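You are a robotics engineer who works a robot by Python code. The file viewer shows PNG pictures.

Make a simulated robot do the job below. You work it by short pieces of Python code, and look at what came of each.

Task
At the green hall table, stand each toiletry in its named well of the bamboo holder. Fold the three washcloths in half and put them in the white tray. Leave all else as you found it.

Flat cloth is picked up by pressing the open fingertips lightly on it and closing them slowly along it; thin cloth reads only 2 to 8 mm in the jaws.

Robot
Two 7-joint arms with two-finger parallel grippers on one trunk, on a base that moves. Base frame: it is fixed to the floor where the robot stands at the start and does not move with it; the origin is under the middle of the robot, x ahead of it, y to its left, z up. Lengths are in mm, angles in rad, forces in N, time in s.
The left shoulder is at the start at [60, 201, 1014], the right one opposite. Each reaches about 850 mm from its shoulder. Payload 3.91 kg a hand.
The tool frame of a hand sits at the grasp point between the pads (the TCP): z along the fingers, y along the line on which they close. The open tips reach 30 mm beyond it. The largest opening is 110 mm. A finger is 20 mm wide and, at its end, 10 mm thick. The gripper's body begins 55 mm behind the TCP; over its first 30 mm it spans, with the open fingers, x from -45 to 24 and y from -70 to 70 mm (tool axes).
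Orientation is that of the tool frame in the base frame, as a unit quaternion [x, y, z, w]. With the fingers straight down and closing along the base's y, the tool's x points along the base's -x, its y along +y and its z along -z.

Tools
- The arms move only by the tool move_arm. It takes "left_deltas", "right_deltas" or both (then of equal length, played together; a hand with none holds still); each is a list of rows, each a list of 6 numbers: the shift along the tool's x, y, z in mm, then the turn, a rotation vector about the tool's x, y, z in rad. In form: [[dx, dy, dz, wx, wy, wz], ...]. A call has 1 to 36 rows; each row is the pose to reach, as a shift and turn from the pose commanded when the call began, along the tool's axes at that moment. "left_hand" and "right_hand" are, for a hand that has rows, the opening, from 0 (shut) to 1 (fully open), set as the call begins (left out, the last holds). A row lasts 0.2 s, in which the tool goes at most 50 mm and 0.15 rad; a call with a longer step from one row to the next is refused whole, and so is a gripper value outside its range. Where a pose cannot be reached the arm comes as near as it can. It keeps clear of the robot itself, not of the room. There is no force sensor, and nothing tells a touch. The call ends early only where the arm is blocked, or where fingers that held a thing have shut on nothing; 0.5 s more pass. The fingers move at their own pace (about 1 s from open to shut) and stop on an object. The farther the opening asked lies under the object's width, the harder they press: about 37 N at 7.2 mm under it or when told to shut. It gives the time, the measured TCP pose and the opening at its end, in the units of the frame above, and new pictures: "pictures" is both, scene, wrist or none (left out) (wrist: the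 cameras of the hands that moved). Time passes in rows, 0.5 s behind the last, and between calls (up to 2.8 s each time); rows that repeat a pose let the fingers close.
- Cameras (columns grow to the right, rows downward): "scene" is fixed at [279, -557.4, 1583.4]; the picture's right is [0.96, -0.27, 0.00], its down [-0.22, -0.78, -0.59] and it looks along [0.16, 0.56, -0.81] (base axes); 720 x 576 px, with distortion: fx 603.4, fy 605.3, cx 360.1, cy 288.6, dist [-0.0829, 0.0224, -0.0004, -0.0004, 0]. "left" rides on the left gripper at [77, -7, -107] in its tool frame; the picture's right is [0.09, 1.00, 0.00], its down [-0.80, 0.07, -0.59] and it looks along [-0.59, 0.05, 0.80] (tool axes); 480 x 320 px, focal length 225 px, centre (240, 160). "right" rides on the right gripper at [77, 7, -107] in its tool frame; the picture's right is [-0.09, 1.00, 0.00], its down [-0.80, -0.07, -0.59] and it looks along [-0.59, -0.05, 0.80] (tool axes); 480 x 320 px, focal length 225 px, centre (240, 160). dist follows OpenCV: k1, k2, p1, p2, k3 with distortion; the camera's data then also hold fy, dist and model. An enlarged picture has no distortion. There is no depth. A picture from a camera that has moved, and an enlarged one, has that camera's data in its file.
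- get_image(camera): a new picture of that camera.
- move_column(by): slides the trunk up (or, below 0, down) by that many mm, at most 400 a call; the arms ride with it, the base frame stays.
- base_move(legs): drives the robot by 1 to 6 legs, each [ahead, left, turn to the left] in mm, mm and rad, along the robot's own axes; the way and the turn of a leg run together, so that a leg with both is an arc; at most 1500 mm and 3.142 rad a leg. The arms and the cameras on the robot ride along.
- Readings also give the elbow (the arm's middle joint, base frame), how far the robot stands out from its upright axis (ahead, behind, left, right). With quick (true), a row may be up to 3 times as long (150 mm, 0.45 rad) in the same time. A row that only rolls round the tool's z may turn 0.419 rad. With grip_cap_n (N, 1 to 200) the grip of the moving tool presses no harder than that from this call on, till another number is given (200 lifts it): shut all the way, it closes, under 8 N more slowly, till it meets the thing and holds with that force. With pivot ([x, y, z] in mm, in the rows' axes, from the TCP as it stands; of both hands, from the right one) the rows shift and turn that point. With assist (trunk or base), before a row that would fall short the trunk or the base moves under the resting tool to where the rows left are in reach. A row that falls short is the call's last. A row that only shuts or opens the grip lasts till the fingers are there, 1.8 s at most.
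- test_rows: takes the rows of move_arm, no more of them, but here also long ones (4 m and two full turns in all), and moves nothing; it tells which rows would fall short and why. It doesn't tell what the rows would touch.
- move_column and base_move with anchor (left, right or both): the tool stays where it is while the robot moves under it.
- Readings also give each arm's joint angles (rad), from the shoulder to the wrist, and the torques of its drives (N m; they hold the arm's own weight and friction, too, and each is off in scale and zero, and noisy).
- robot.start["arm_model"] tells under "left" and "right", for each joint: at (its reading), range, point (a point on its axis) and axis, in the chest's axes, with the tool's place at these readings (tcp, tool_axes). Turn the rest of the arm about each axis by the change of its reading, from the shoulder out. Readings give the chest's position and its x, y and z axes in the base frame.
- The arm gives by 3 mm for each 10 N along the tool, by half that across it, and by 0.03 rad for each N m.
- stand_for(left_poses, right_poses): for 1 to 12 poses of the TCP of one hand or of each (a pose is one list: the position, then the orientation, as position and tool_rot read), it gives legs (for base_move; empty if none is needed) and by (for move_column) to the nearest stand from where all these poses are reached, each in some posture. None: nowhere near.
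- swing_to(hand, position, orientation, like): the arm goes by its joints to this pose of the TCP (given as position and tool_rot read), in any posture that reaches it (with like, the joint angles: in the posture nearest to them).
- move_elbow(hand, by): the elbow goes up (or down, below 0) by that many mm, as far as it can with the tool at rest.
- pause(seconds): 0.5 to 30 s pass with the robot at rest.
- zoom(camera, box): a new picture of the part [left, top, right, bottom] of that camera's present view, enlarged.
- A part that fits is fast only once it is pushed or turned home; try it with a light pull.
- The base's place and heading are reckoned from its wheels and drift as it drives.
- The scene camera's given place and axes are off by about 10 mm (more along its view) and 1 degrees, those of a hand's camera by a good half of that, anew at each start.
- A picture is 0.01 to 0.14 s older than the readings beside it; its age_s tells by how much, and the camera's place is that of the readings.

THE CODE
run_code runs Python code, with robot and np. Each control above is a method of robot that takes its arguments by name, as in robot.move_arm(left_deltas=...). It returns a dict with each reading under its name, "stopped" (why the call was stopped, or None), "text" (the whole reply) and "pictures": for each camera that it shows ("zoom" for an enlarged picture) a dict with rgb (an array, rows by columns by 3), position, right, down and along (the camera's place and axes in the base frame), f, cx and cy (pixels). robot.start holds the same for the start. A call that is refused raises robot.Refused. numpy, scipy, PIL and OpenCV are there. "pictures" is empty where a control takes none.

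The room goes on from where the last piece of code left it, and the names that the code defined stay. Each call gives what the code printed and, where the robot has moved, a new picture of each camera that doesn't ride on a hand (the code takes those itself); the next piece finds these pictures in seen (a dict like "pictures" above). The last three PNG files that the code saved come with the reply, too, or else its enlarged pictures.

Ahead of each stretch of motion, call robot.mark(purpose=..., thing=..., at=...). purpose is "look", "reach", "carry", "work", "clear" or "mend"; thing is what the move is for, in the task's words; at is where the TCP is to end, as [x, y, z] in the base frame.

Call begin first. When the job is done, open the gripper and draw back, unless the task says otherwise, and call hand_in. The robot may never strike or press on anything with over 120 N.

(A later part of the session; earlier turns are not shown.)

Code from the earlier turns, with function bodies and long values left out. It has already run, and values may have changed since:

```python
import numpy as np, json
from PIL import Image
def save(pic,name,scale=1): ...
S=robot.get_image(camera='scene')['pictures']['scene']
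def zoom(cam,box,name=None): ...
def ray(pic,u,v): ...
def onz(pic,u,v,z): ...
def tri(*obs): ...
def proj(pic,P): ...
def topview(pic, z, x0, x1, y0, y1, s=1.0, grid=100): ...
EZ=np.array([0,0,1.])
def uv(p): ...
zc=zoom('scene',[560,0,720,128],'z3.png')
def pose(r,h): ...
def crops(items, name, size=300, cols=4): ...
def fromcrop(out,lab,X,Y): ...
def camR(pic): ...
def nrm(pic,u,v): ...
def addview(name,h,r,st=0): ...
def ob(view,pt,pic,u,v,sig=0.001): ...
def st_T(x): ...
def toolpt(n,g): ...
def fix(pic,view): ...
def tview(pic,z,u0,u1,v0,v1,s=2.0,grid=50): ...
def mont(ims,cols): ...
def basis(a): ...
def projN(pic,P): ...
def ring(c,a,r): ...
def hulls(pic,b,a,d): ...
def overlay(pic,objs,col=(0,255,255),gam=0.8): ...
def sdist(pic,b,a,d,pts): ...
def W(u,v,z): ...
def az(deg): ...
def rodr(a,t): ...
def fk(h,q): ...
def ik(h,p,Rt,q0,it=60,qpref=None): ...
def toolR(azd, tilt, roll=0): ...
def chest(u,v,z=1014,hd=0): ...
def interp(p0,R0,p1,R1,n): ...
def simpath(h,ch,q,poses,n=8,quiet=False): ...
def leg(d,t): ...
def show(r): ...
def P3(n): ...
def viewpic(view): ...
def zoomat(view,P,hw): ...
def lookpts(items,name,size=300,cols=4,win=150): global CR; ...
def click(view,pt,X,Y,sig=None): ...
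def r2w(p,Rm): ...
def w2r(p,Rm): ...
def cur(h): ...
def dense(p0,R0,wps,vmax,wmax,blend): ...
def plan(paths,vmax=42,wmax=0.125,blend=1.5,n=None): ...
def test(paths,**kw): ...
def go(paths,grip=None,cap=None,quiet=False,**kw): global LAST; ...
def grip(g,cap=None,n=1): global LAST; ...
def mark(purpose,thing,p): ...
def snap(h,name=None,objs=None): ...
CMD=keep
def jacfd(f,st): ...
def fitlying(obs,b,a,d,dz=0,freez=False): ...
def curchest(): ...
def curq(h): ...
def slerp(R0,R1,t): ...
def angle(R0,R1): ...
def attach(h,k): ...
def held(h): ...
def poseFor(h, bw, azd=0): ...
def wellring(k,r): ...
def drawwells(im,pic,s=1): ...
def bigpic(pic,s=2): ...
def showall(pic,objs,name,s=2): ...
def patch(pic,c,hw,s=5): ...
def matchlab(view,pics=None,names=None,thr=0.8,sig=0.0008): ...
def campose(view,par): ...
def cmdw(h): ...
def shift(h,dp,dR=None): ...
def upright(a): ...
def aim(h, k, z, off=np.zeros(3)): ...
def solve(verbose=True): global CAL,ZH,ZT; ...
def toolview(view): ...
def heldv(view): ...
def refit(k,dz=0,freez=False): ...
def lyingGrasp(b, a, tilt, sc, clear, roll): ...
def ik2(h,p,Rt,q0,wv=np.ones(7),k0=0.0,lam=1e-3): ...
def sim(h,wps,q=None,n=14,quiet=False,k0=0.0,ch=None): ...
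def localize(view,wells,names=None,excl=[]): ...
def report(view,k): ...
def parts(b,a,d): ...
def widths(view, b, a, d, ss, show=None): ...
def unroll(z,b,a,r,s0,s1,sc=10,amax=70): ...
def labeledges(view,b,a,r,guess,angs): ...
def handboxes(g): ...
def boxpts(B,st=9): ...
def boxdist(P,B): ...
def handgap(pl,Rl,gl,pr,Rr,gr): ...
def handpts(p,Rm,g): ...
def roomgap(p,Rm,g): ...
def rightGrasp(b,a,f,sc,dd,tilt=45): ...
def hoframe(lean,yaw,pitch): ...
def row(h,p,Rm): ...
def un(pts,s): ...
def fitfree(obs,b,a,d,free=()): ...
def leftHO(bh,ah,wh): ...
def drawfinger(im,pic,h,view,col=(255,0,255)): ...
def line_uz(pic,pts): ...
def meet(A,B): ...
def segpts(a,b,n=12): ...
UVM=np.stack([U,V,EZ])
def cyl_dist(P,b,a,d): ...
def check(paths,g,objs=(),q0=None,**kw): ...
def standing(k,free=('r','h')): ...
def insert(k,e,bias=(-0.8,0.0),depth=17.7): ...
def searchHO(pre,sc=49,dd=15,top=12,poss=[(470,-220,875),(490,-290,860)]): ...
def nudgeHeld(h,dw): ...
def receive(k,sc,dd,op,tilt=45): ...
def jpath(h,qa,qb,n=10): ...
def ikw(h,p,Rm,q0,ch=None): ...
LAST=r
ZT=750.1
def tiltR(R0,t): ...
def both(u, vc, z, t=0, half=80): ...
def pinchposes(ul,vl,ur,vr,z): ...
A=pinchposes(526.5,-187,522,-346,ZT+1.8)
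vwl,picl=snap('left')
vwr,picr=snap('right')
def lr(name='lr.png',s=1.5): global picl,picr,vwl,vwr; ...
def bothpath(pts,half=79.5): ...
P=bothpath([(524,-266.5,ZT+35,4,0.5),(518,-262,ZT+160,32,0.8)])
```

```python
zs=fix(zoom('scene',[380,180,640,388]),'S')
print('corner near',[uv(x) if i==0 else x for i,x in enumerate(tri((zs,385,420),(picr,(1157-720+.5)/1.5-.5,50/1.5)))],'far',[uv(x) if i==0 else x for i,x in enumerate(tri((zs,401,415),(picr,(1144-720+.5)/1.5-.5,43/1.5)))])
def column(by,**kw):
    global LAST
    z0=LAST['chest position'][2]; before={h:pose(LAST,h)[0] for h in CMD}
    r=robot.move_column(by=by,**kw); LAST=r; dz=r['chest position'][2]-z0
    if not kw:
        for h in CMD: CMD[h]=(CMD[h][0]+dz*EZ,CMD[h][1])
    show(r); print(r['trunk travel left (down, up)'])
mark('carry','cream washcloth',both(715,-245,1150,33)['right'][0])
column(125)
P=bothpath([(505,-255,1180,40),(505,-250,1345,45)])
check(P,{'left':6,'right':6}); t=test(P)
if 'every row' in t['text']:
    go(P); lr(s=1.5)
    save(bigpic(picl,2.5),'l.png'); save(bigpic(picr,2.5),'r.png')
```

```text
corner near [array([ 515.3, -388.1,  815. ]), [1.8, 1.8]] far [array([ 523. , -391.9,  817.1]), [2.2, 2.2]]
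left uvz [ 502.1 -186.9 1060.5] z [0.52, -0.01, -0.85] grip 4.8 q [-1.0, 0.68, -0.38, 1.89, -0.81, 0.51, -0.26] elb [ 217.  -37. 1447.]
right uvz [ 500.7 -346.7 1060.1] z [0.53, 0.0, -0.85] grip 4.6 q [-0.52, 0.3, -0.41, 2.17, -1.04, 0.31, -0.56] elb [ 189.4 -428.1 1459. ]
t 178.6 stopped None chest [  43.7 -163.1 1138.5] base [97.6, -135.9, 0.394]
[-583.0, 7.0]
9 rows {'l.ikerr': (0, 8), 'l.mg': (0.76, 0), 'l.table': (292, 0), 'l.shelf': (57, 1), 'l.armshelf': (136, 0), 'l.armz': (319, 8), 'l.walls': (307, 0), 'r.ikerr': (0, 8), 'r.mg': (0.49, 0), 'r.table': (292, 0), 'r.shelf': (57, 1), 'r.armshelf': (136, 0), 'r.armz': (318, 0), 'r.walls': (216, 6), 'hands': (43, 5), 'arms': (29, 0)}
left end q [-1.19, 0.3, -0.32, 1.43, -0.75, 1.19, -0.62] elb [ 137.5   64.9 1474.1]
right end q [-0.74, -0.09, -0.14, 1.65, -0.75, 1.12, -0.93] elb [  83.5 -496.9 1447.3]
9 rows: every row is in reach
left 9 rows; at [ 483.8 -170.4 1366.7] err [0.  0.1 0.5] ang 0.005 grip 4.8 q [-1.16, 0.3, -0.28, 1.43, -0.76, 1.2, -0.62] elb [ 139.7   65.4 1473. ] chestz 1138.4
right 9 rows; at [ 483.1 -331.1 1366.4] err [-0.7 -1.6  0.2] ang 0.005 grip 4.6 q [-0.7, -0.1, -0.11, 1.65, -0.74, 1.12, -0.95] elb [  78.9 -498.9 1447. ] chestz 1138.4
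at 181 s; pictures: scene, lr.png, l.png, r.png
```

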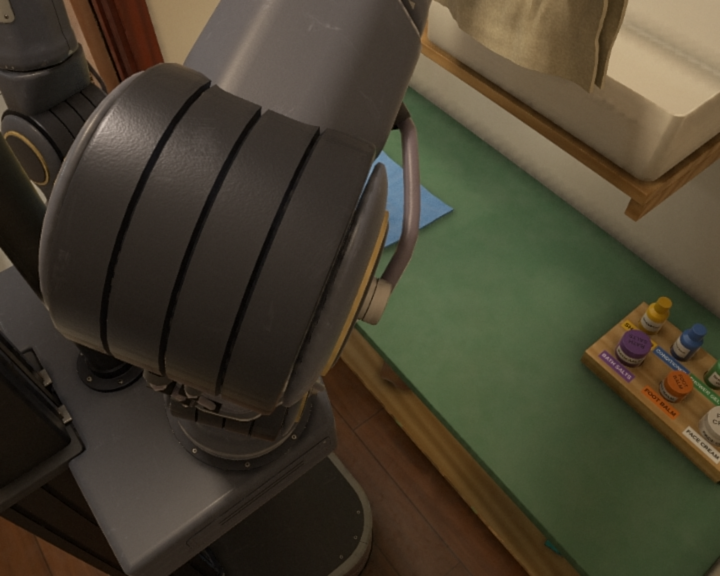

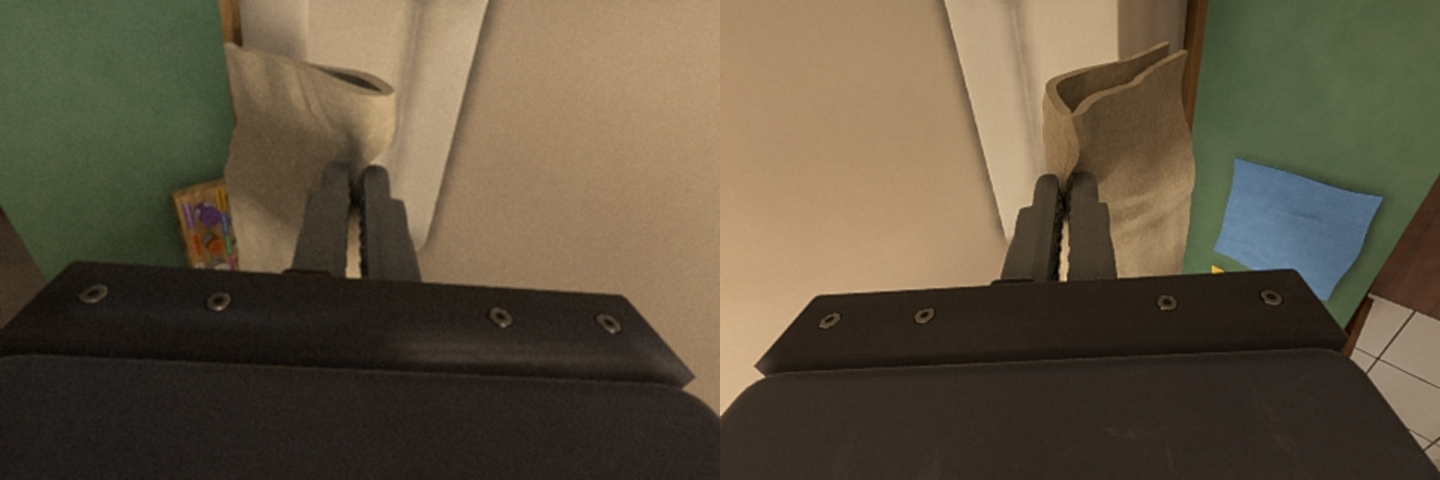

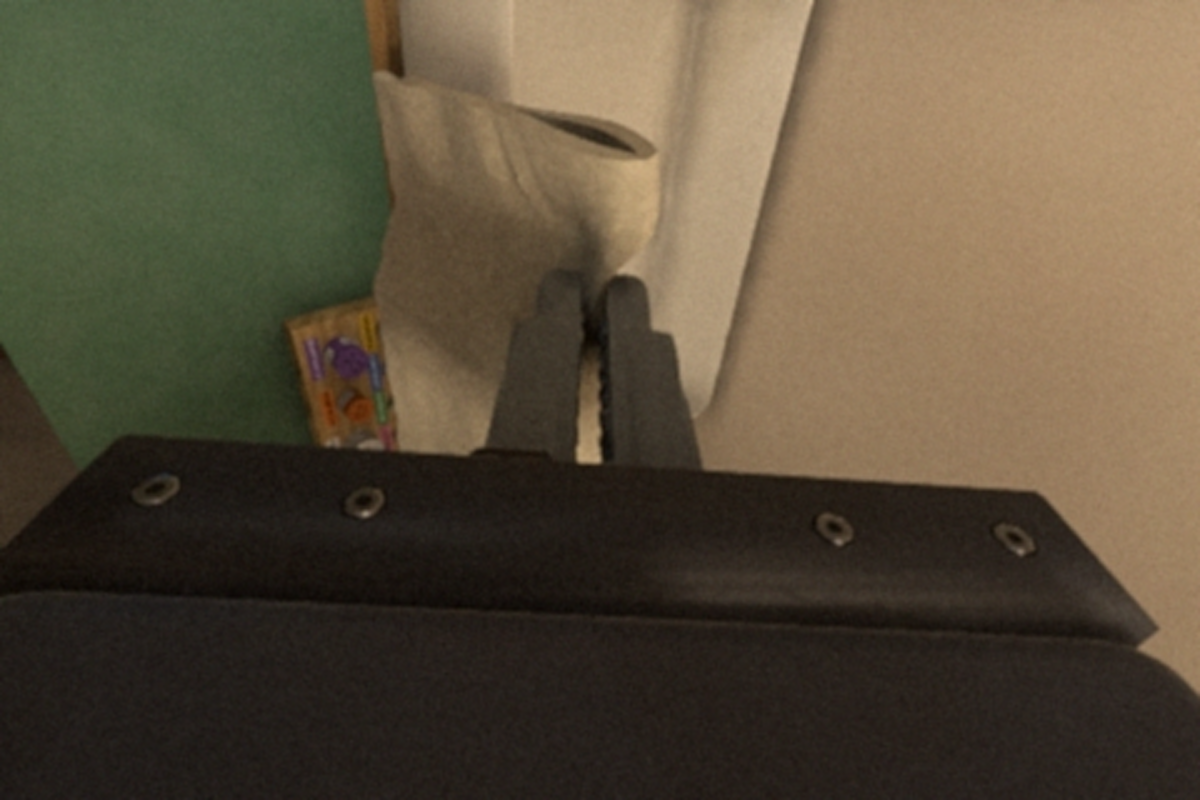

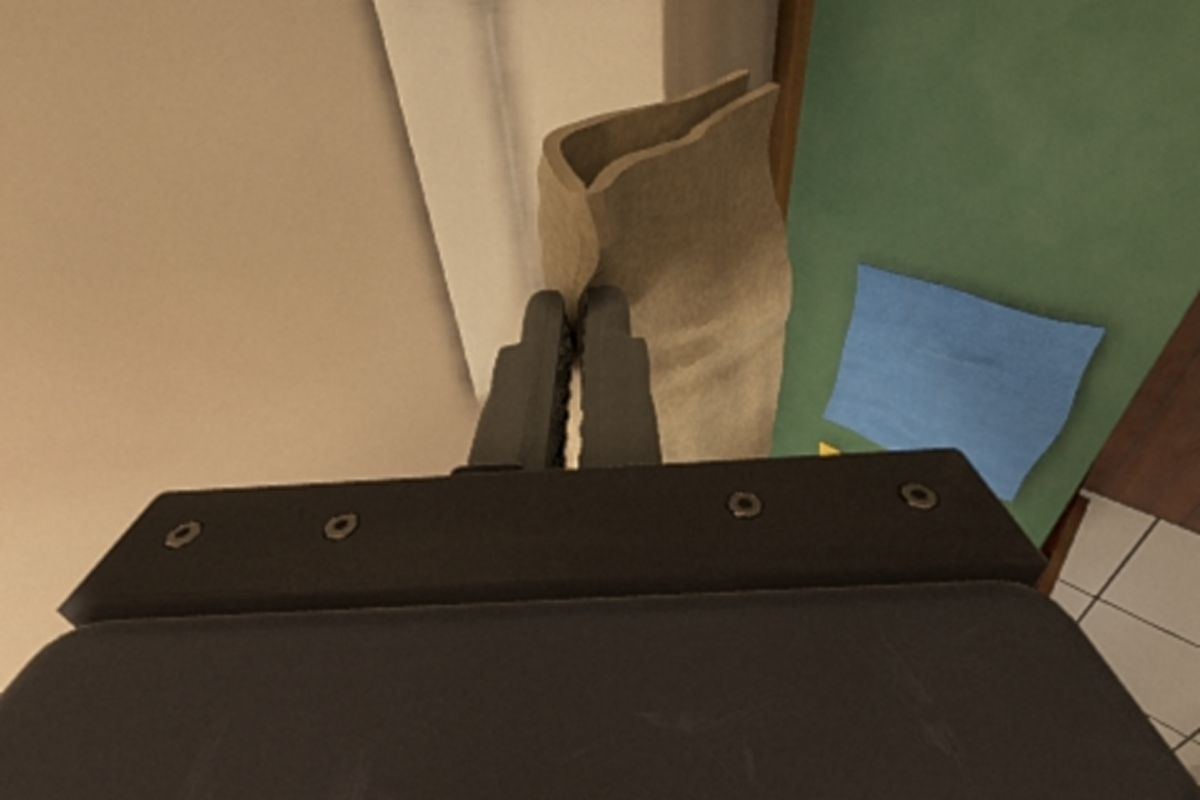

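```python
zcf=fix(zc,'S'); Sf=fix(S,'S')
f25=lambda x,y:((x+.5)/2.5-.5,(y+.5)/2.5-.5)
print('front rim',meet(line_uz(zcf,[(490,508)])[0],line_uz(picr,[f25(663,50)])[0]),meet(line_uz(zcf,[(0,232)])[0],line_uz(picl,[f25(513,50)])[0]))
print('front foot',meet(line_uz(Sf,[(620,163)])[0],line_uz(picr,[f25(776,30)])[0]))
print('far junction',meet(line_uz(zcf,[(700,345)])[0],line_uz(picr,[f25(497,50)])[0]),meet(line_uz(zcf,[(45,10)])[0],line_uz(picl,[f25(693,50)])[0]))
for z in (1195,1205,1215): print(z,'far rim',uv(onz(picr,*f25(375,0),z)),uv(onz(picr,*f25(477,400),z)),uv(onz(picl,*f25(812,0),z)),'far right corner',uv(onz(picl,*f25(695,417),z)),'right rim',uv(onz(zcf,719,392,z)))
print('foot',uv(onz(Sf,650,181,1123)),uv(onz(Sf,429,41,1123)))
```

```text
front rim [ 579.4 -431.8 1218.6] [ 580.3 -282.8 1217. ]
front foot [ 576.4 -402.4 1133.3]
far junction [ 834.9 -376.2 1120.6] [ 851.  -104.3 1110.8]
1195 far rim [ 872.5 -407.8 1195. ] [ 876.6  -38.3 1195. ] [ 870.1  -98.6 1195. ] far right corner [ 846.4 -472.8 1195. ] right rim [ 697.7 -429.2 1195. ]
1205 far rim [ 852.8 -407.8 1205. ] [ 856.7  -53.5 1205. ] [ 851.   -98.7 1205. ] far right corner [ 828.3 -457.4 1205. ] right rim [ 681.5 -434.1 1205. ]
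1215 far rim [ 833.1 -407.7 1215. ] [ 836.8  -68.8 1215. ] [ 831.9  -98.9 1215. ] far right corner [ 810.1 -442.1 1215. ] right rim [ 665.3 -438.9 1215. ]
foot [ 591.2 -437.4 1123. ] [ 582.1  -74.5 1123. ]
at 181 s; pictures: none, as the robot has not moved
```

```python
SHELF=np.array([[581,840],[-447,600],[1086,1123]],float)
TRAY=[np.array(x,float) for x in ([[577,590],[-444,-66],[1123,1219]],[[822,834],[-444,-66],[1123,1219]],[[577,834],[-444,-432],[1123,1219]],[[577,834],[-78,-66],[1123,1219]])]
def traygap(paths,g,**kw):
    rows,ends,poses=plan(paths,**kw); out=[]
    for i in range(len(poses['left'])):
        out.append(round(min(boxdist((boxpts(handboxes(g),8)@Rm.T+p)@UVM.T,TRAY) for p,Rm in (r2w(*poses[h][i]) for h in poses))))
    print('tray gaps',out)
def laypath(dz=0,du=0,vc=-250):
    return [(680,vc,1345,45),(800+du,vc,1262+dz,45,0.8),(806+du,vc,1234+dz,45,0.4),(784+du,vc,1208+dz,42,0.45),(750+du,vc,1175+dz,36,0.5),(717+du,vc,1144+dz,31,0.5)]
P=bothpath(laypath())
check(P,{'left':6,'right':6}); traygap(P,6); t=test(P)
if 'every row' in t['text']:
    mark('carry','cream washcloth',P['right'][-1][0])
    go(P); lr(s=1.5)
    save(bigpic(picl,2),'l.png'); save(bigpic(picr,2),'r.png')
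```

```text
18 rows {'l.ikerr': (0, 17), 'l.mg': (0.31, 9), 'l.table': (387, 17), 'l.shelf': (14, 17), 'l.armshelf': (164, 17), 'l.armz': (319, 17), 'l.walls': (22, 10), 'r.ikerr': (0, 17), 'r.mg': (0.74, 9), 'r.table': (387, 17), 'r.shelf': (14, 17), 'r.armshelf': (165, 17), 'r.armz': (318, 0), 'r.walls': (22, 10), 'hands': (43, 17), 'arms': (29, 0)}
left end q [-0.6, 0.91, -0.21, 0.95, -0.44, 0.98, -0.99] elb [ 321.3  -27.7 1384.7]
right end q [-0.31, 0.65, -0.21, 1.21, -0.37, 0.83, -1.29] elb [ 298.2 -392.9 1413.6]
tray gaps [135, 120, 117, 123, 137, 126, 114, 92, 61, 39, 26, 21, 29, 44, 41, 30, 16, 10]
18 rows: every row is in reach
left 18 rows; at [ 701.7 -170.8 1169.9] err [ 0.1 -0.3  0.2] ang 0.007 grip 4.6 q [-0.61, 0.9, -0.21, 0.96, -0.43, 0.97, -0.99] elb [ 319.1  -29.7 1387. ] chestz 1138.5
right 18 rows; at [ 701.3 -330.5 1169.7] err [-0.2 -1.  -0. ] ang 0.004 grip 4.4 q [-0.32, 0.63, -0.22, 1.23, -0.37, 0.82, -1.3] elb [ 293.7 -396.9 1416. ] chestz 1138.5
at 187 s; pictures: scene, lr.png, l.png, r.png
```

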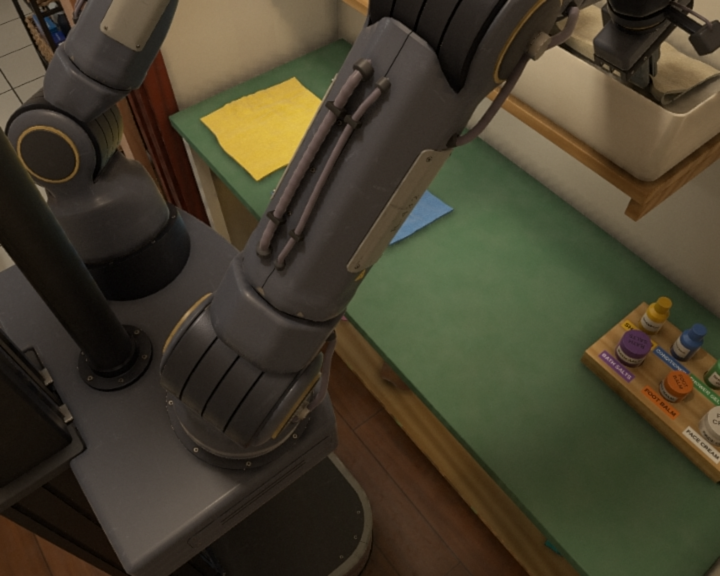

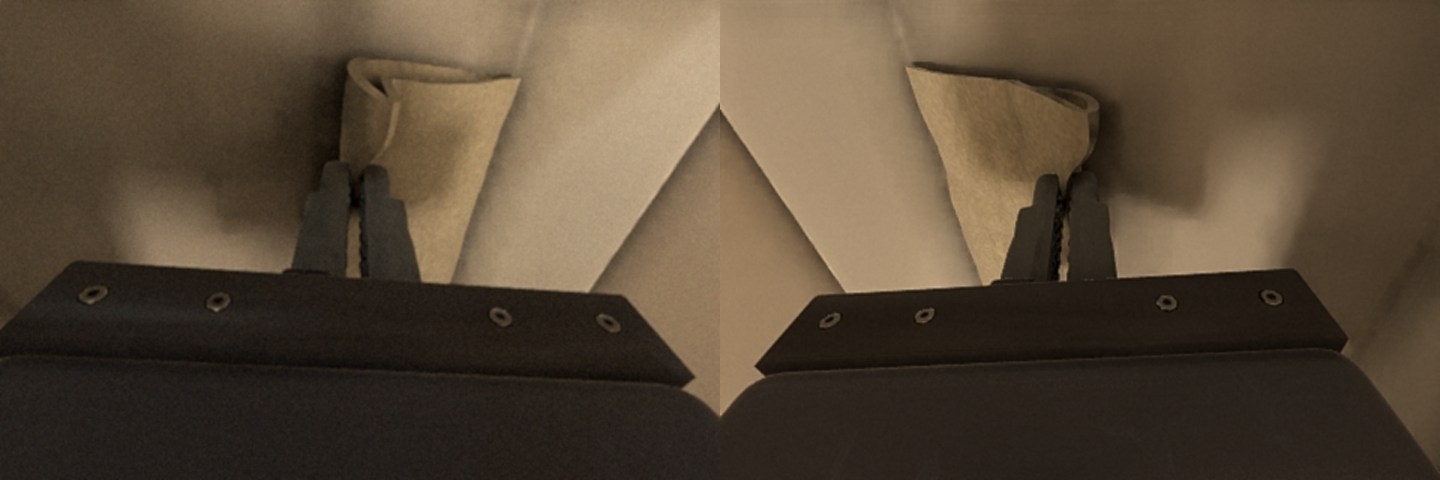

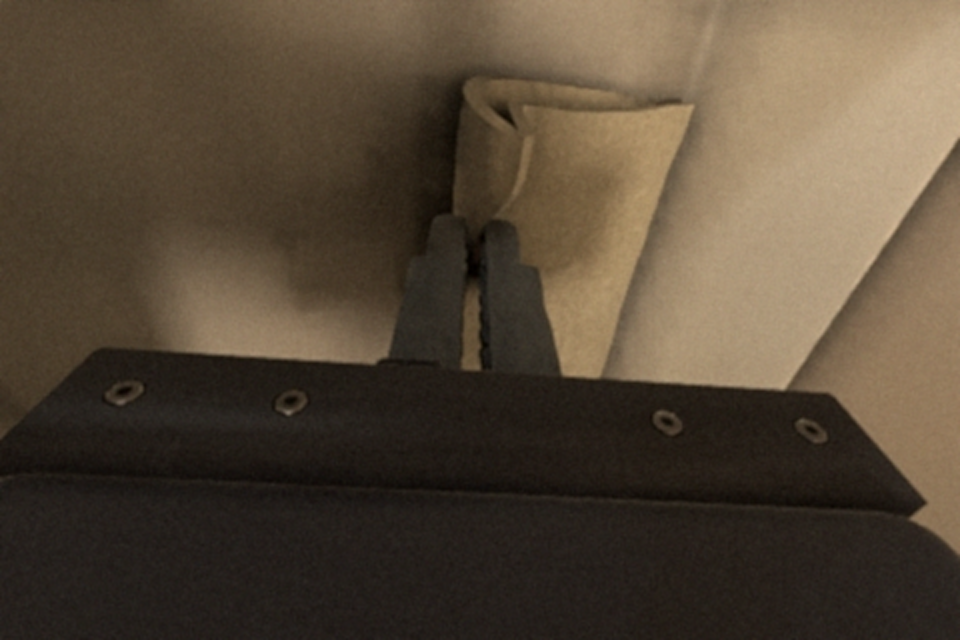

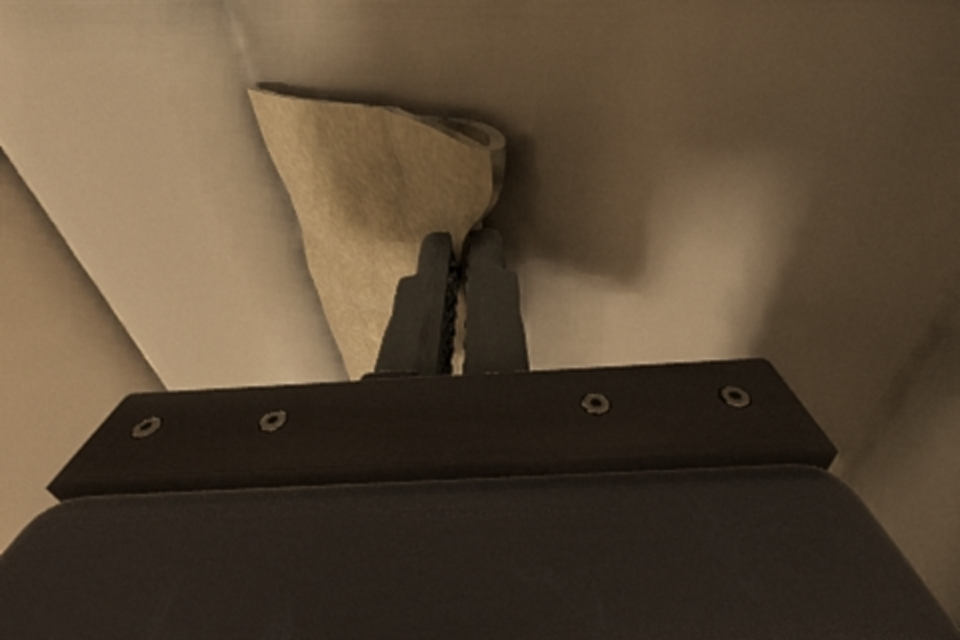

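```python
def bright(im,g=0.75): return np.clip(255*(np.asarray(im)/255.)**g,0,255).astype(np.uint8)
zl=fix(zoom('left',[210,20,360,120]),vwl); zr=fix(zoom('right',[110,25,260,125]),vwr)
Image.fromarray(mont([bright(bigpic(zl,1.5)['rgb']),bright(bigpic(zr,1.5)['rgb'])],2)).save('lr.png')
zs=fix(zoom('scene',[580,0,720,112]),'S'); Image.fromarray(bright(zs['rgb'])).save('z1.png')
h2=lambda x,y:(x/2-.25,y/2-.25)
print('left corner',uv(onz(picl,*h2(693,105),1134)),'bulge',uv(onz(picl,*h2(465,85),1134)),'right corner',uv(onz(picr,*h2(249,91),1134)),'bulge',uv(onz(picr,*h2(504,140),1134)))
```

```text
left corner [ 822.4 -133.1 1134. ] bulge [ 716.  -125.1 1134. ] right corner [ 823.2 -378.5 1134. ] bulge [ 704.6 -367.7 1134. ]
at 187 s; pictures: lr.png, z1.png
```

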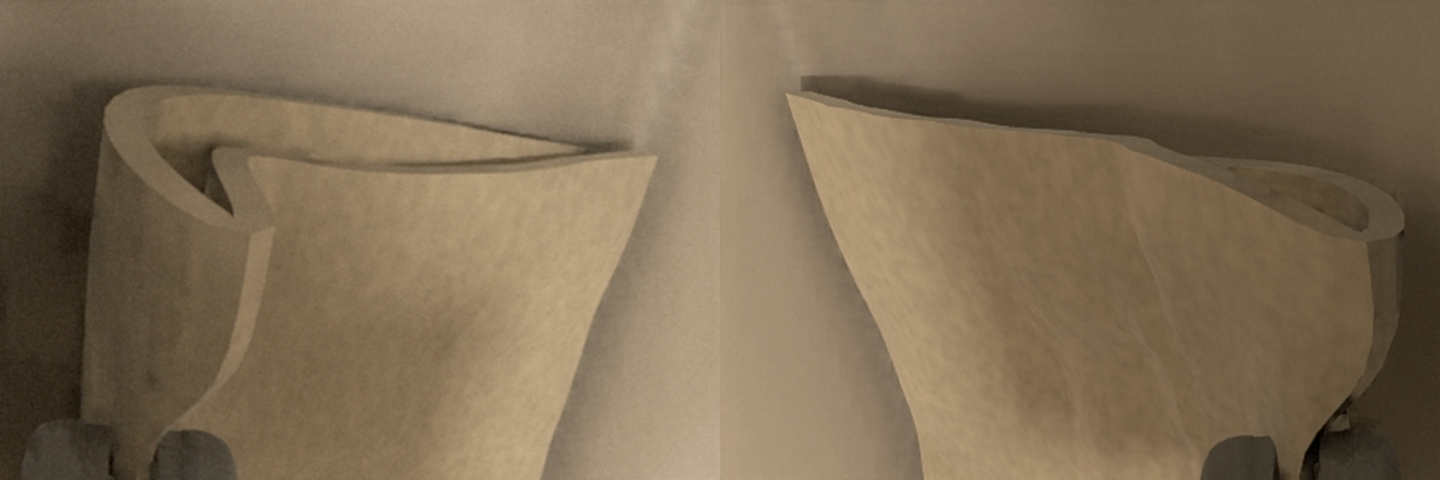

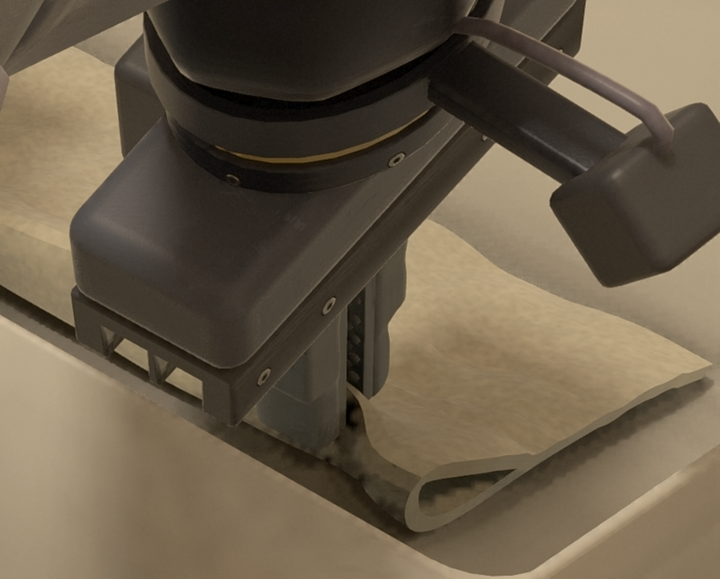

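```python
P=bothpath([(689,-250,1141,20,0.5)])
traygap(P,6); t=test(P)
mark('work','cream washcloth',P['right'][-1][0])
go(P); lr()
zl=fix(zoom('left',[180,10,360,130]),vwl); zr=fix(zoom('right',[110,15,290,135]),vwr)
Image.fromarray(mont([bright(bigpic(zl,1.5)['rgb']),bright(bigpic(zr,1.5)['rgb'])],2)).save('z1.png')
```

```text
tray gaps [10, 10, 9, 8, 7]
5 rows: every row is in reach
left 5 rows; at [ 679.3 -170.6 1169.7] err [ 0.6 -0.1  0.5] ang 0.006 grip 4.6 q [-0.57, 0.94, -0.16, 0.84, -0.35, 1.22, -1.06] elb [ 329.4  -28.5 1377. ] chestz 1138.5
right 5 rows; at [ 678.8 -330.4 1169.8] err [ 0.  -0.9  0.6] ang 0.006 grip 4.4 q [-0.3, 0.66, -0.18, 1.13, -0.31, 1.08, -1.35] elb [ 301.3 -396.8 1411. ] chestz 1138.5
at 188 s; pictures: scene, lr.png, z1.png
```

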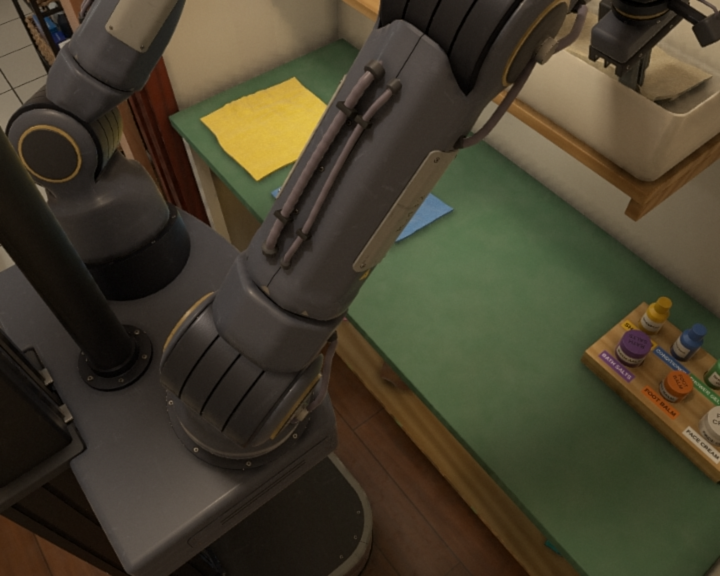

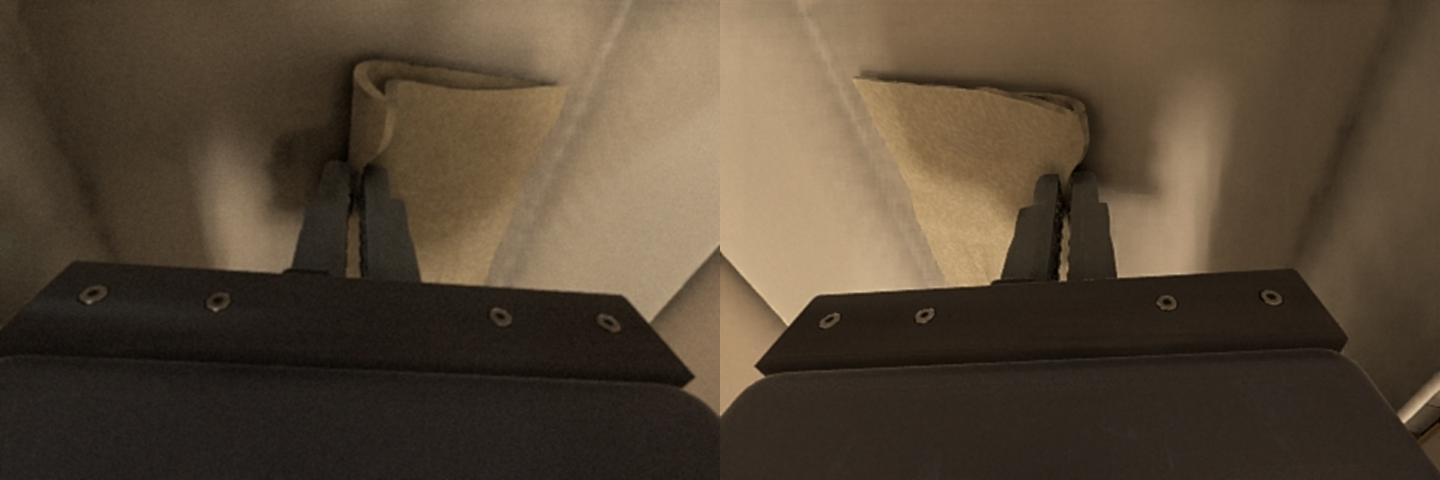

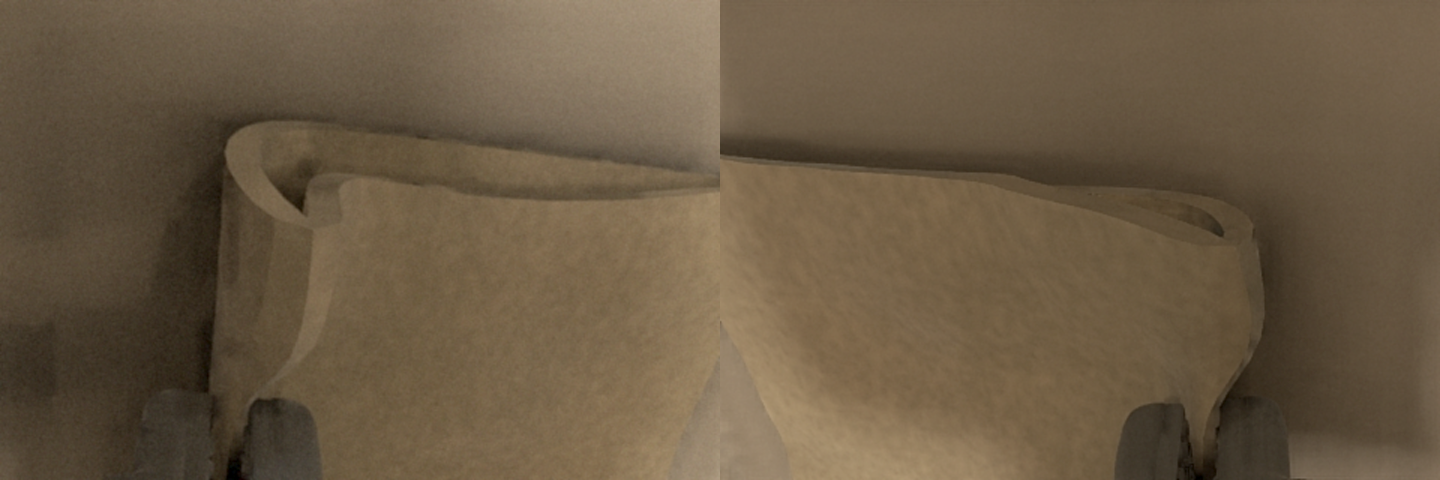

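```python
mark('clear','cream washcloth',both(665,-250,1240,20)['right'][0])
grip({'left':36,'right':36})
lr()
zl=fix(zoom('left',[160,10,400,170]),vwl); zr=fix(zoom('right',[70,15,310,175]),vwr)
Image.fromarray(mont([bright(bigpic(zl,1.5)['rgb']),bright(bigpic(zr,1.5)['rgb'])],2)).save('z1.png')
```

```text
left grip 35.6 at [ 679.2 -171.  1170.1] stopped None
right grip 35.6 at [ 678.7 -330.6 1169.3] stopped None
at 189 s; pictures: scene, lr.png, z1.png
```

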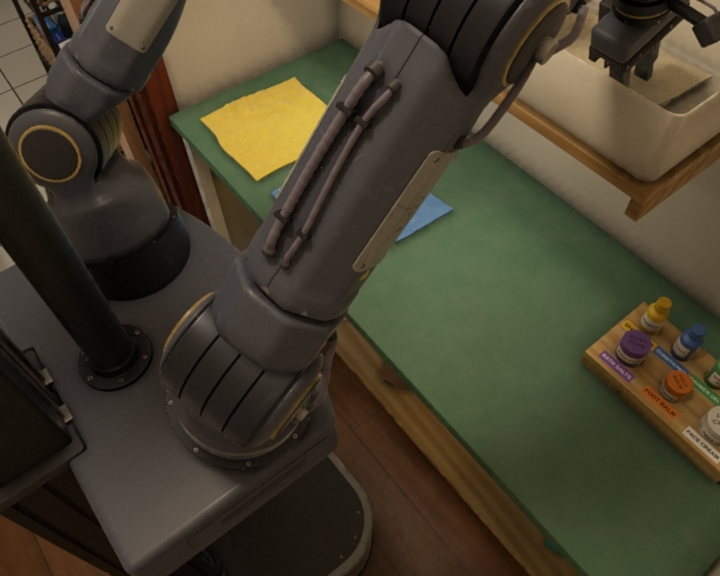

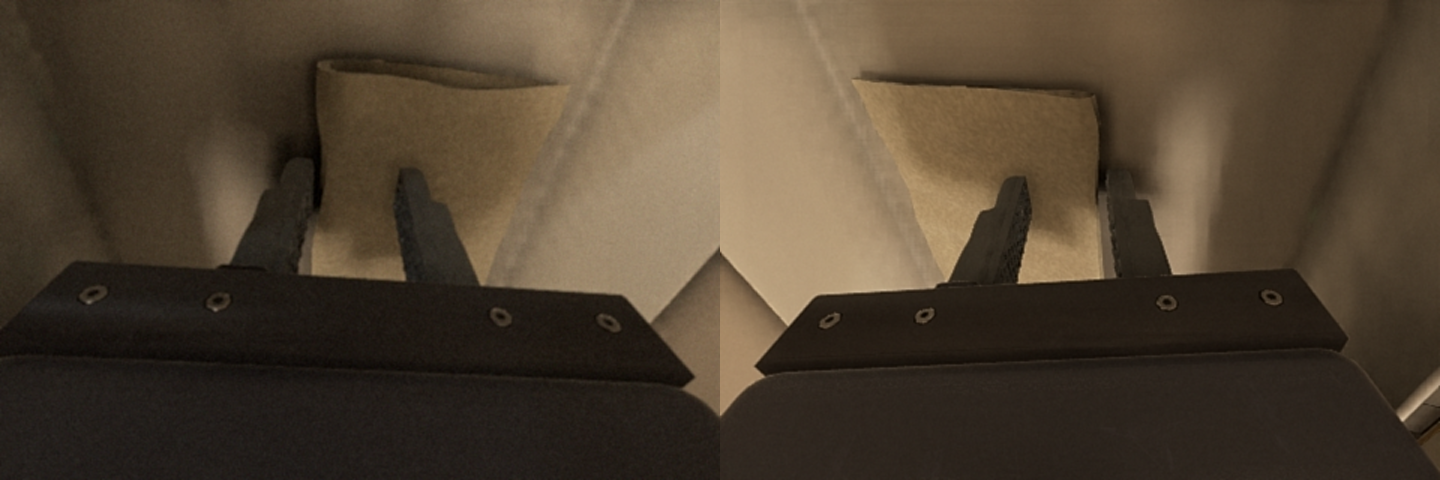

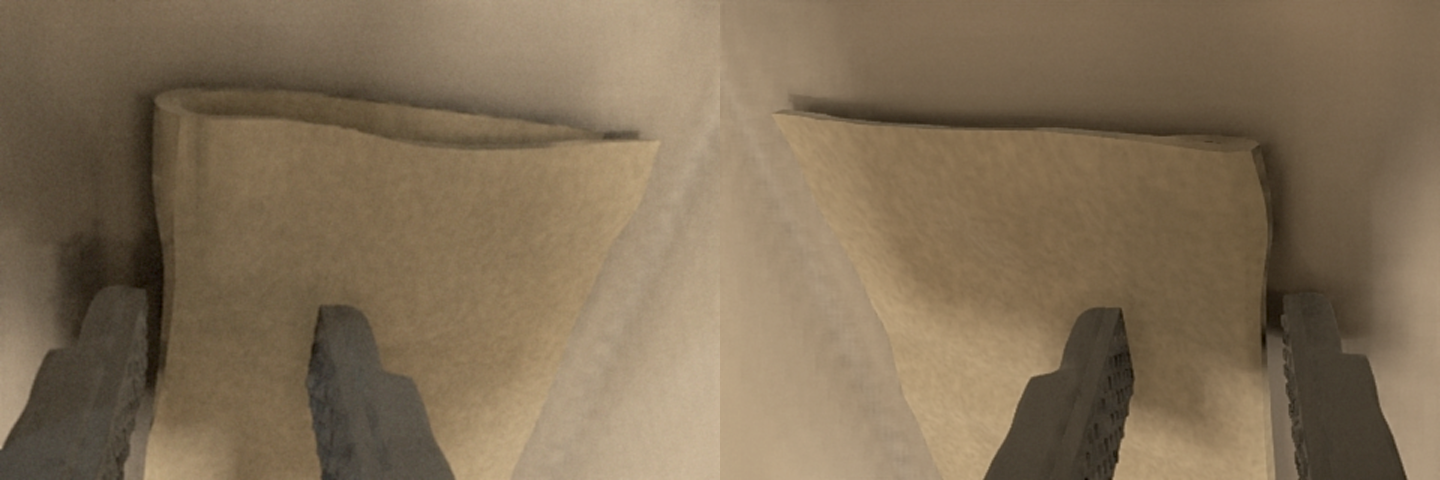

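```python
A=pinchposes(527,110,525.5,-49,ZT+26)
P=bothpath([(682,-250,1190,22,0.6),(655,-248,1262,27),(505,-215,1262,30),(490,-20,905,22)])
for h in P: P[h].append(A[h]+(0.8,))
check(P,{'left':36,'right':36}); traygap(P,36); t=test(P)
```

```text
24 rows {'l.ikerr': (0, 23), 'l.mg': (0.47, 17), 'l.table': (26, 23), 'l.shelf': (7, 22), 'l.armshelf': (26, 23), 'l.armz': (191, 23), 'l.walls': (120, 0), 'r.ikerr': (0, 23), 'r.mg': (0.62, 23), 'r.table': (26, 23), 'r.shelf': (8, 22), 'r.armshelf': (27, 23), 'r.armz': (191, 23), 'r.walls': (120, 0), 'hands': (43, 1), 'arms': (29, 0)}
left end q [0.26, 1.02, 0.03, 1.62, -0.76, 0.54, -1.17] elb [ 379.5  174.9 1278.2]
right end q [-0.45, 1.44, 0.12, 1.19, -0.63, 0.79, -0.56] elb [ 406.  -235.3 1231. ]
tray gaps [8, 12, 34, 40, 39, 30, 42, 60, 62, 50, 51, 52, 53, 61, 63, 66, 79, 94, 95, 82, 60, 34, 44, 55]
24 rows: every row is in reach
at 189 s; pictures: scene
```

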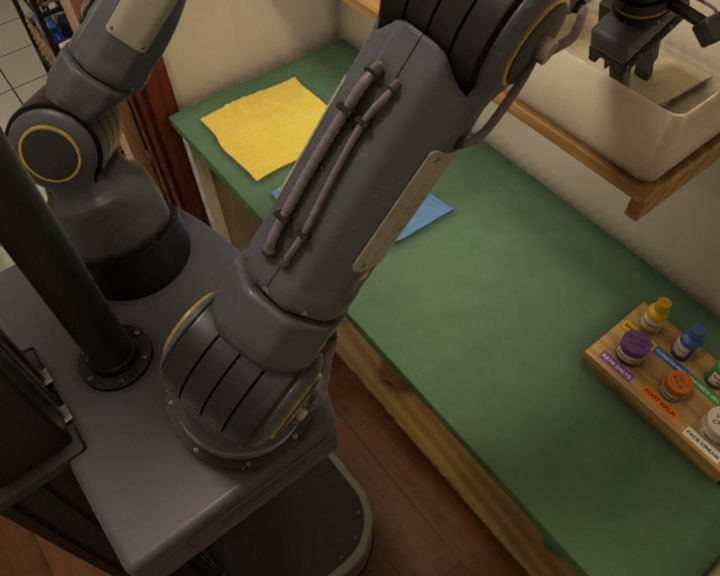

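```python
mark('reach','blue washcloth',A['right'][0]-24*EZ)
go(P); lr()
Image.fromarray(mont([tview(picl,ZT+4.5,370,690,-130,200,2,50),tview(picr,ZT+4.5,370,690,-130,200,2,50)],2)).save('t1.png')
zs=fix(zoom('scene',[500,0,720,176]),'S'); Image.fromarray(bright(zs['rgb'])).save('z1.png')
```

```text
left 24 rows; at [527.  109.2 806.8] err [-0.  -0.8  0.7] ang 0.005 grip 35.6 q [0.24, 1.02, 0.01, 1.62, -0.73, 0.53, -1.18] elb [ 378.3  167.5 1282. ] chestz 1138.4
right 24 rows; at [524.8 -49.2 806.5] err [-0.7 -0.2  0.4] ang 0.005 grip 35.6 q [-0.45, 1.43, 0.12, 1.21, -0.62, 0.78, -0.56] elb [ 403.2 -240.6 1234. ] chestz 1138.4
at 195 s; pictures: scene, lr.png, t1.png, z1.png
```

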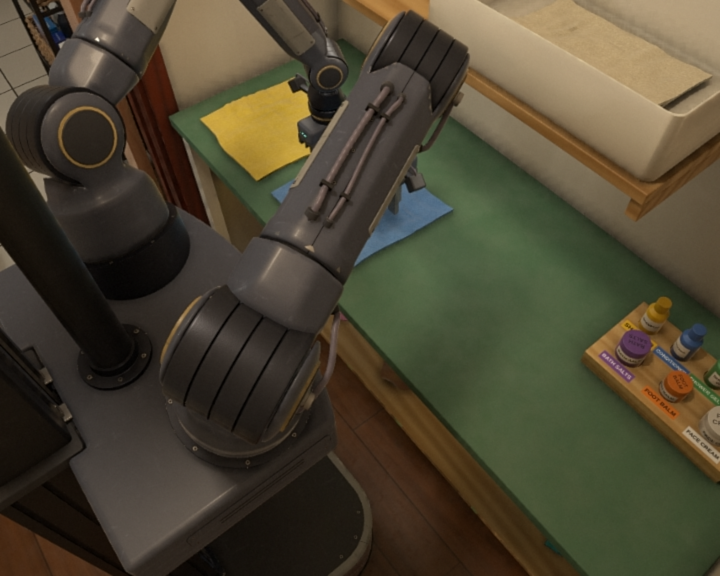

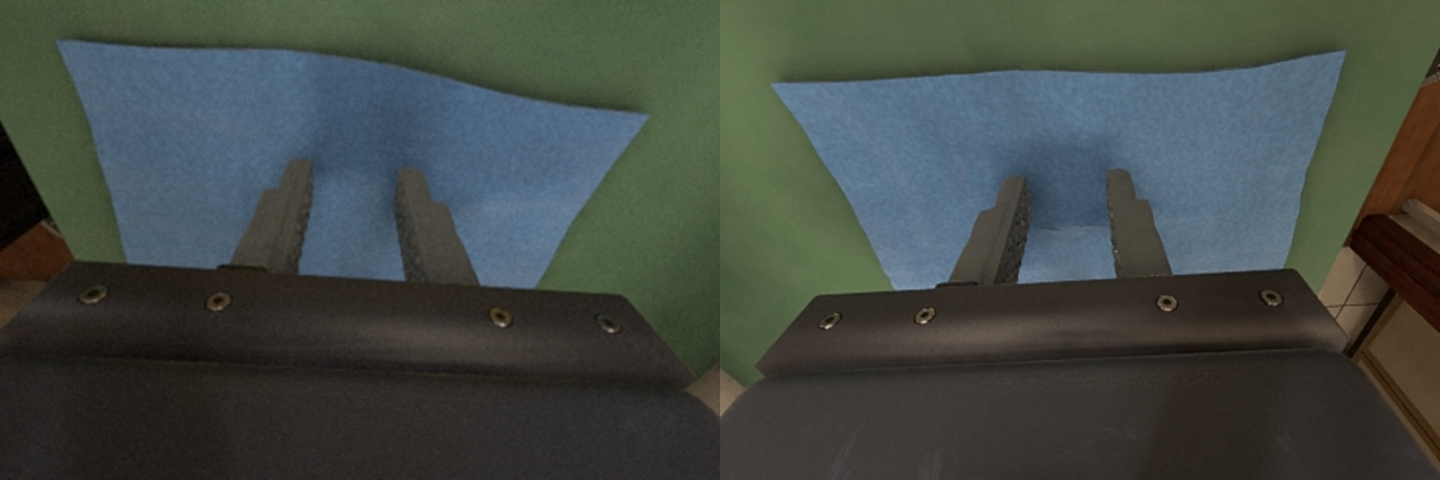

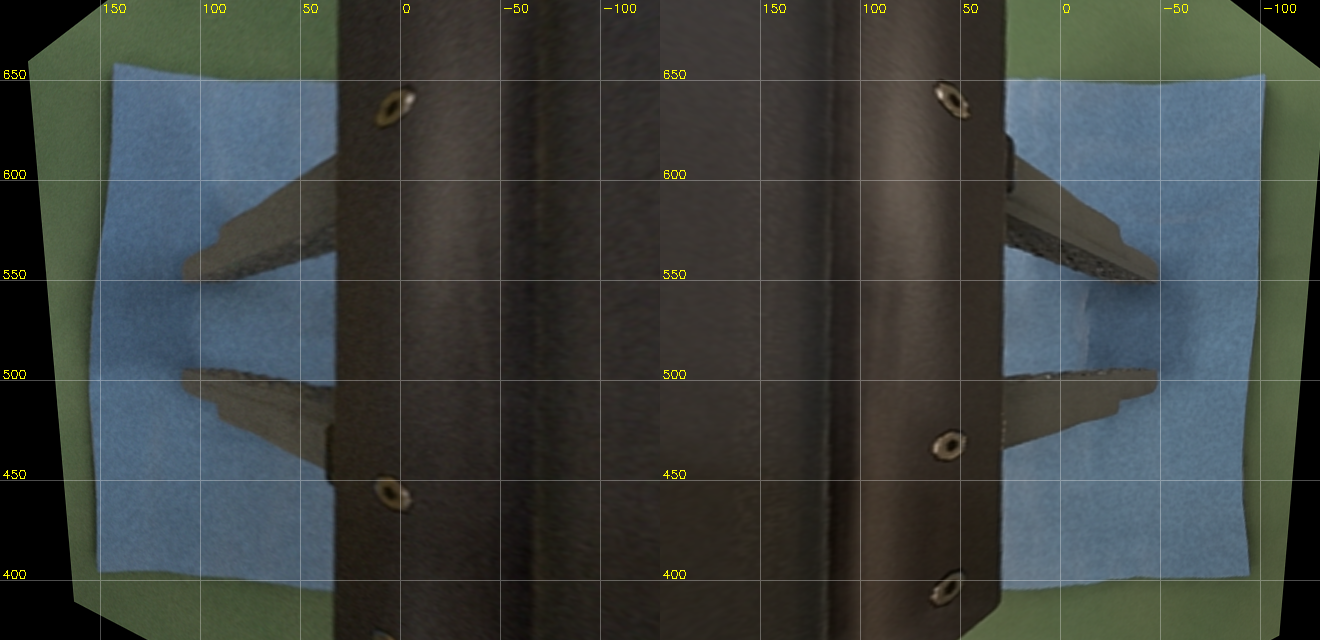

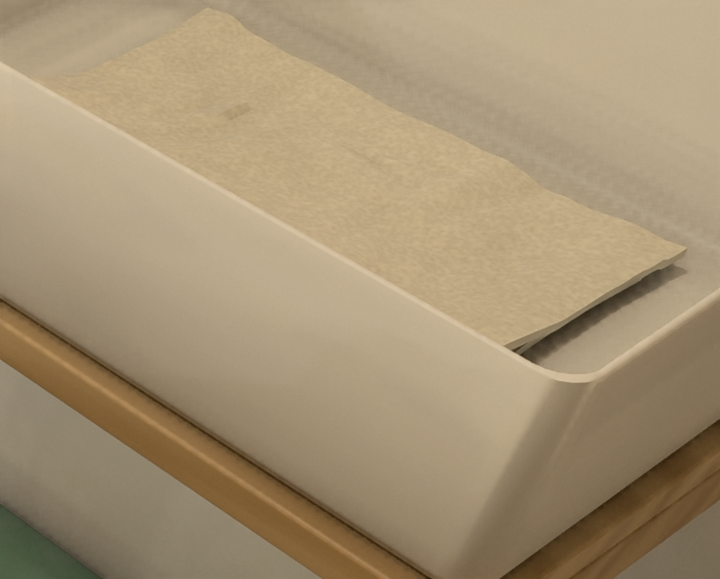

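```python
print('cream corners',uv(onz(zs,685,250,1135)),uv(onz(zs,208,8,1135)))
def pinch(PIN,name):
    A=pinchposes(*PIN,ZT+1.8)
    mark('reach',name,A['right'][0])
    go({h:[A[h]] for h in A},vmax=8,blend=1,grip={'left':57,'right':57})
    give=[cur(h)[0][2]-A[h][0][2] for h in A]; print('give',np.round(give,1))
    if min(give)<1.0 or max(give)>3.5 or min(LAST['left_grip_width'],LAST['right_grip_width'])<54: return False
    mark('work',name,A['right'][0])
    grip({'left':0,'right':0},cap=7.5); return True
print(pinch((528,108,525.5,-51),'blue washcloth')); lr()
```

```text
cream corners [ 807.8 -376.6 1135. ] [ 805.8 -125.6 1135. ]
left 4 rows; at [527.6 107.5 783.6] err [-0.4 -0.5  1.7] ang 0.001 grip 56.6 q [0.24, 1.08, -0.01, 1.59, -0.75, 0.5, -1.17] elb [ 388.5  163.4 1264. ] chestz 1138.6
right 4 rows; at [525.  -51.4 784. ] err [-0.5 -0.4  2.1] ang 0.004 grip 56.4 q [-0.44, 1.48, 0.11, 1.18, -0.63, 0.76, -0.56] elb [ 406.4 -235.4 1217. ] chestz 1138.6
give [1.7 2.1]
left grip 5.2 at [528.6 107.5 783.8] stopped None
right grip 5.4 at [525.1 -50.6 784. ] stopped None
True
at 202 s; pictures: scene, lr.png
```

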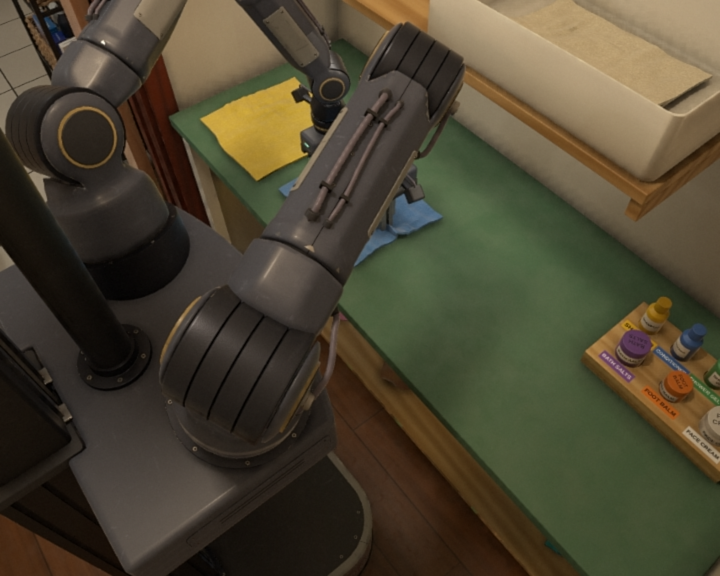

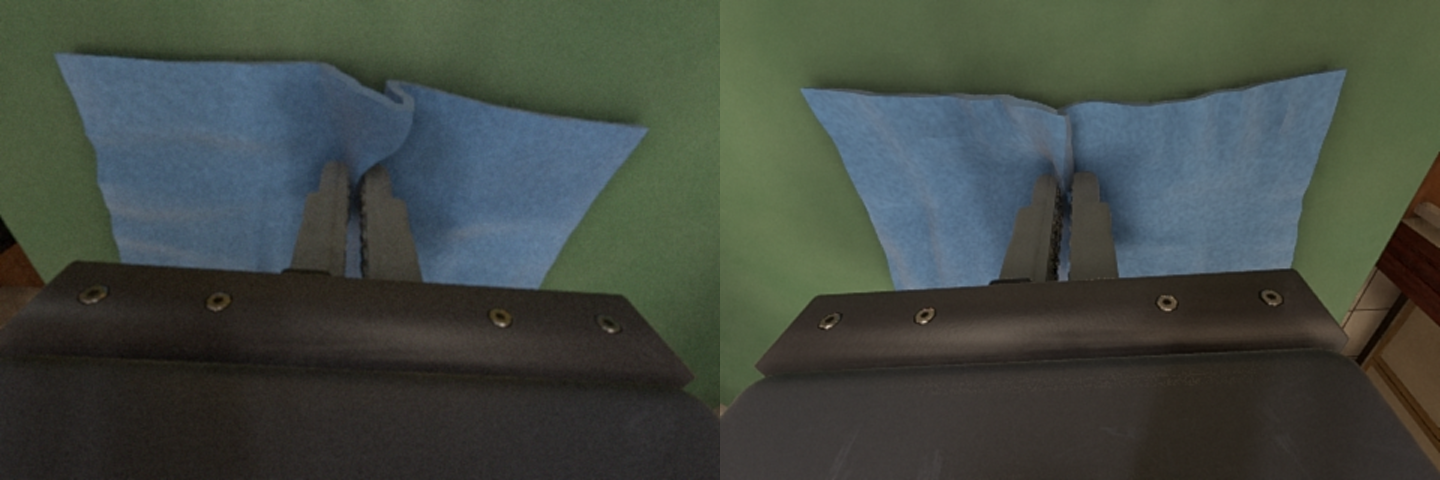

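```python
P=bothpath([(526,28.5,ZT+35,4,0.5),(518,22,ZT+160,32,0.8),(500,-200,1270,43),(530,-250,1348,45)])
check(P,{'left':6,'right':6}); t=test(P)
if 'every row' in t['text']:
    mark('work','blue washcloth',P['right'][-1][0])
    go(P,cap=16); lr()
```

```text
21 rows {'l.ikerr': (0, 20), 'l.mg': (0.41, 9), 'l.table': (8, 0), 'l.shelf': (16, 1), 'l.armshelf': (34, 0), 'l.armz': (174, 0), 'l.walls': (247, 0), 'r.ikerr': (0, 20), 'r.mg': (0.59, 0), 'r.table': (8, 0), 'r.shelf': (17, 1), 'r.armshelf': (36, 1), 'r.armz': (174, 0), 'r.walls': (227, 18), 'hands': (43, 20), 'arms': (26, 6)}
left end q [-1.53, 0.47, -0.94, 1.36, -0.39, 1.06, -0.88] elb [ 108.4    4.1 1474.1]
right end q [-1.06, -0.04, -0.5, 1.58, -0.74, 1.1, -0.97] elb [ 101.  -485.6 1452.2]
21 rows: every row is in reach
left 21 rows; at [ 509.2 -172.7 1370.3] err [ 0.4 -2.2  1.1] ang 0.006 grip 4.8 q [-1.53, 0.47, -0.95, 1.35, -0.38, 1.06, -0.89] elb [ 106.4   -0.9 1474. ] chestz 1138.2
right 21 rows; at [ 508.9 -332.3 1369.5] err [ 0.1 -2.8  0.3] ang 0.006 grip 4.8 q [-1.03, -0.04, -0.48, 1.58, -0.73, 1.1, -0.99] elb [  97.8 -489.3 1452. ] chestz 1138.2
at 207 s; pictures: scene, lr.png
```

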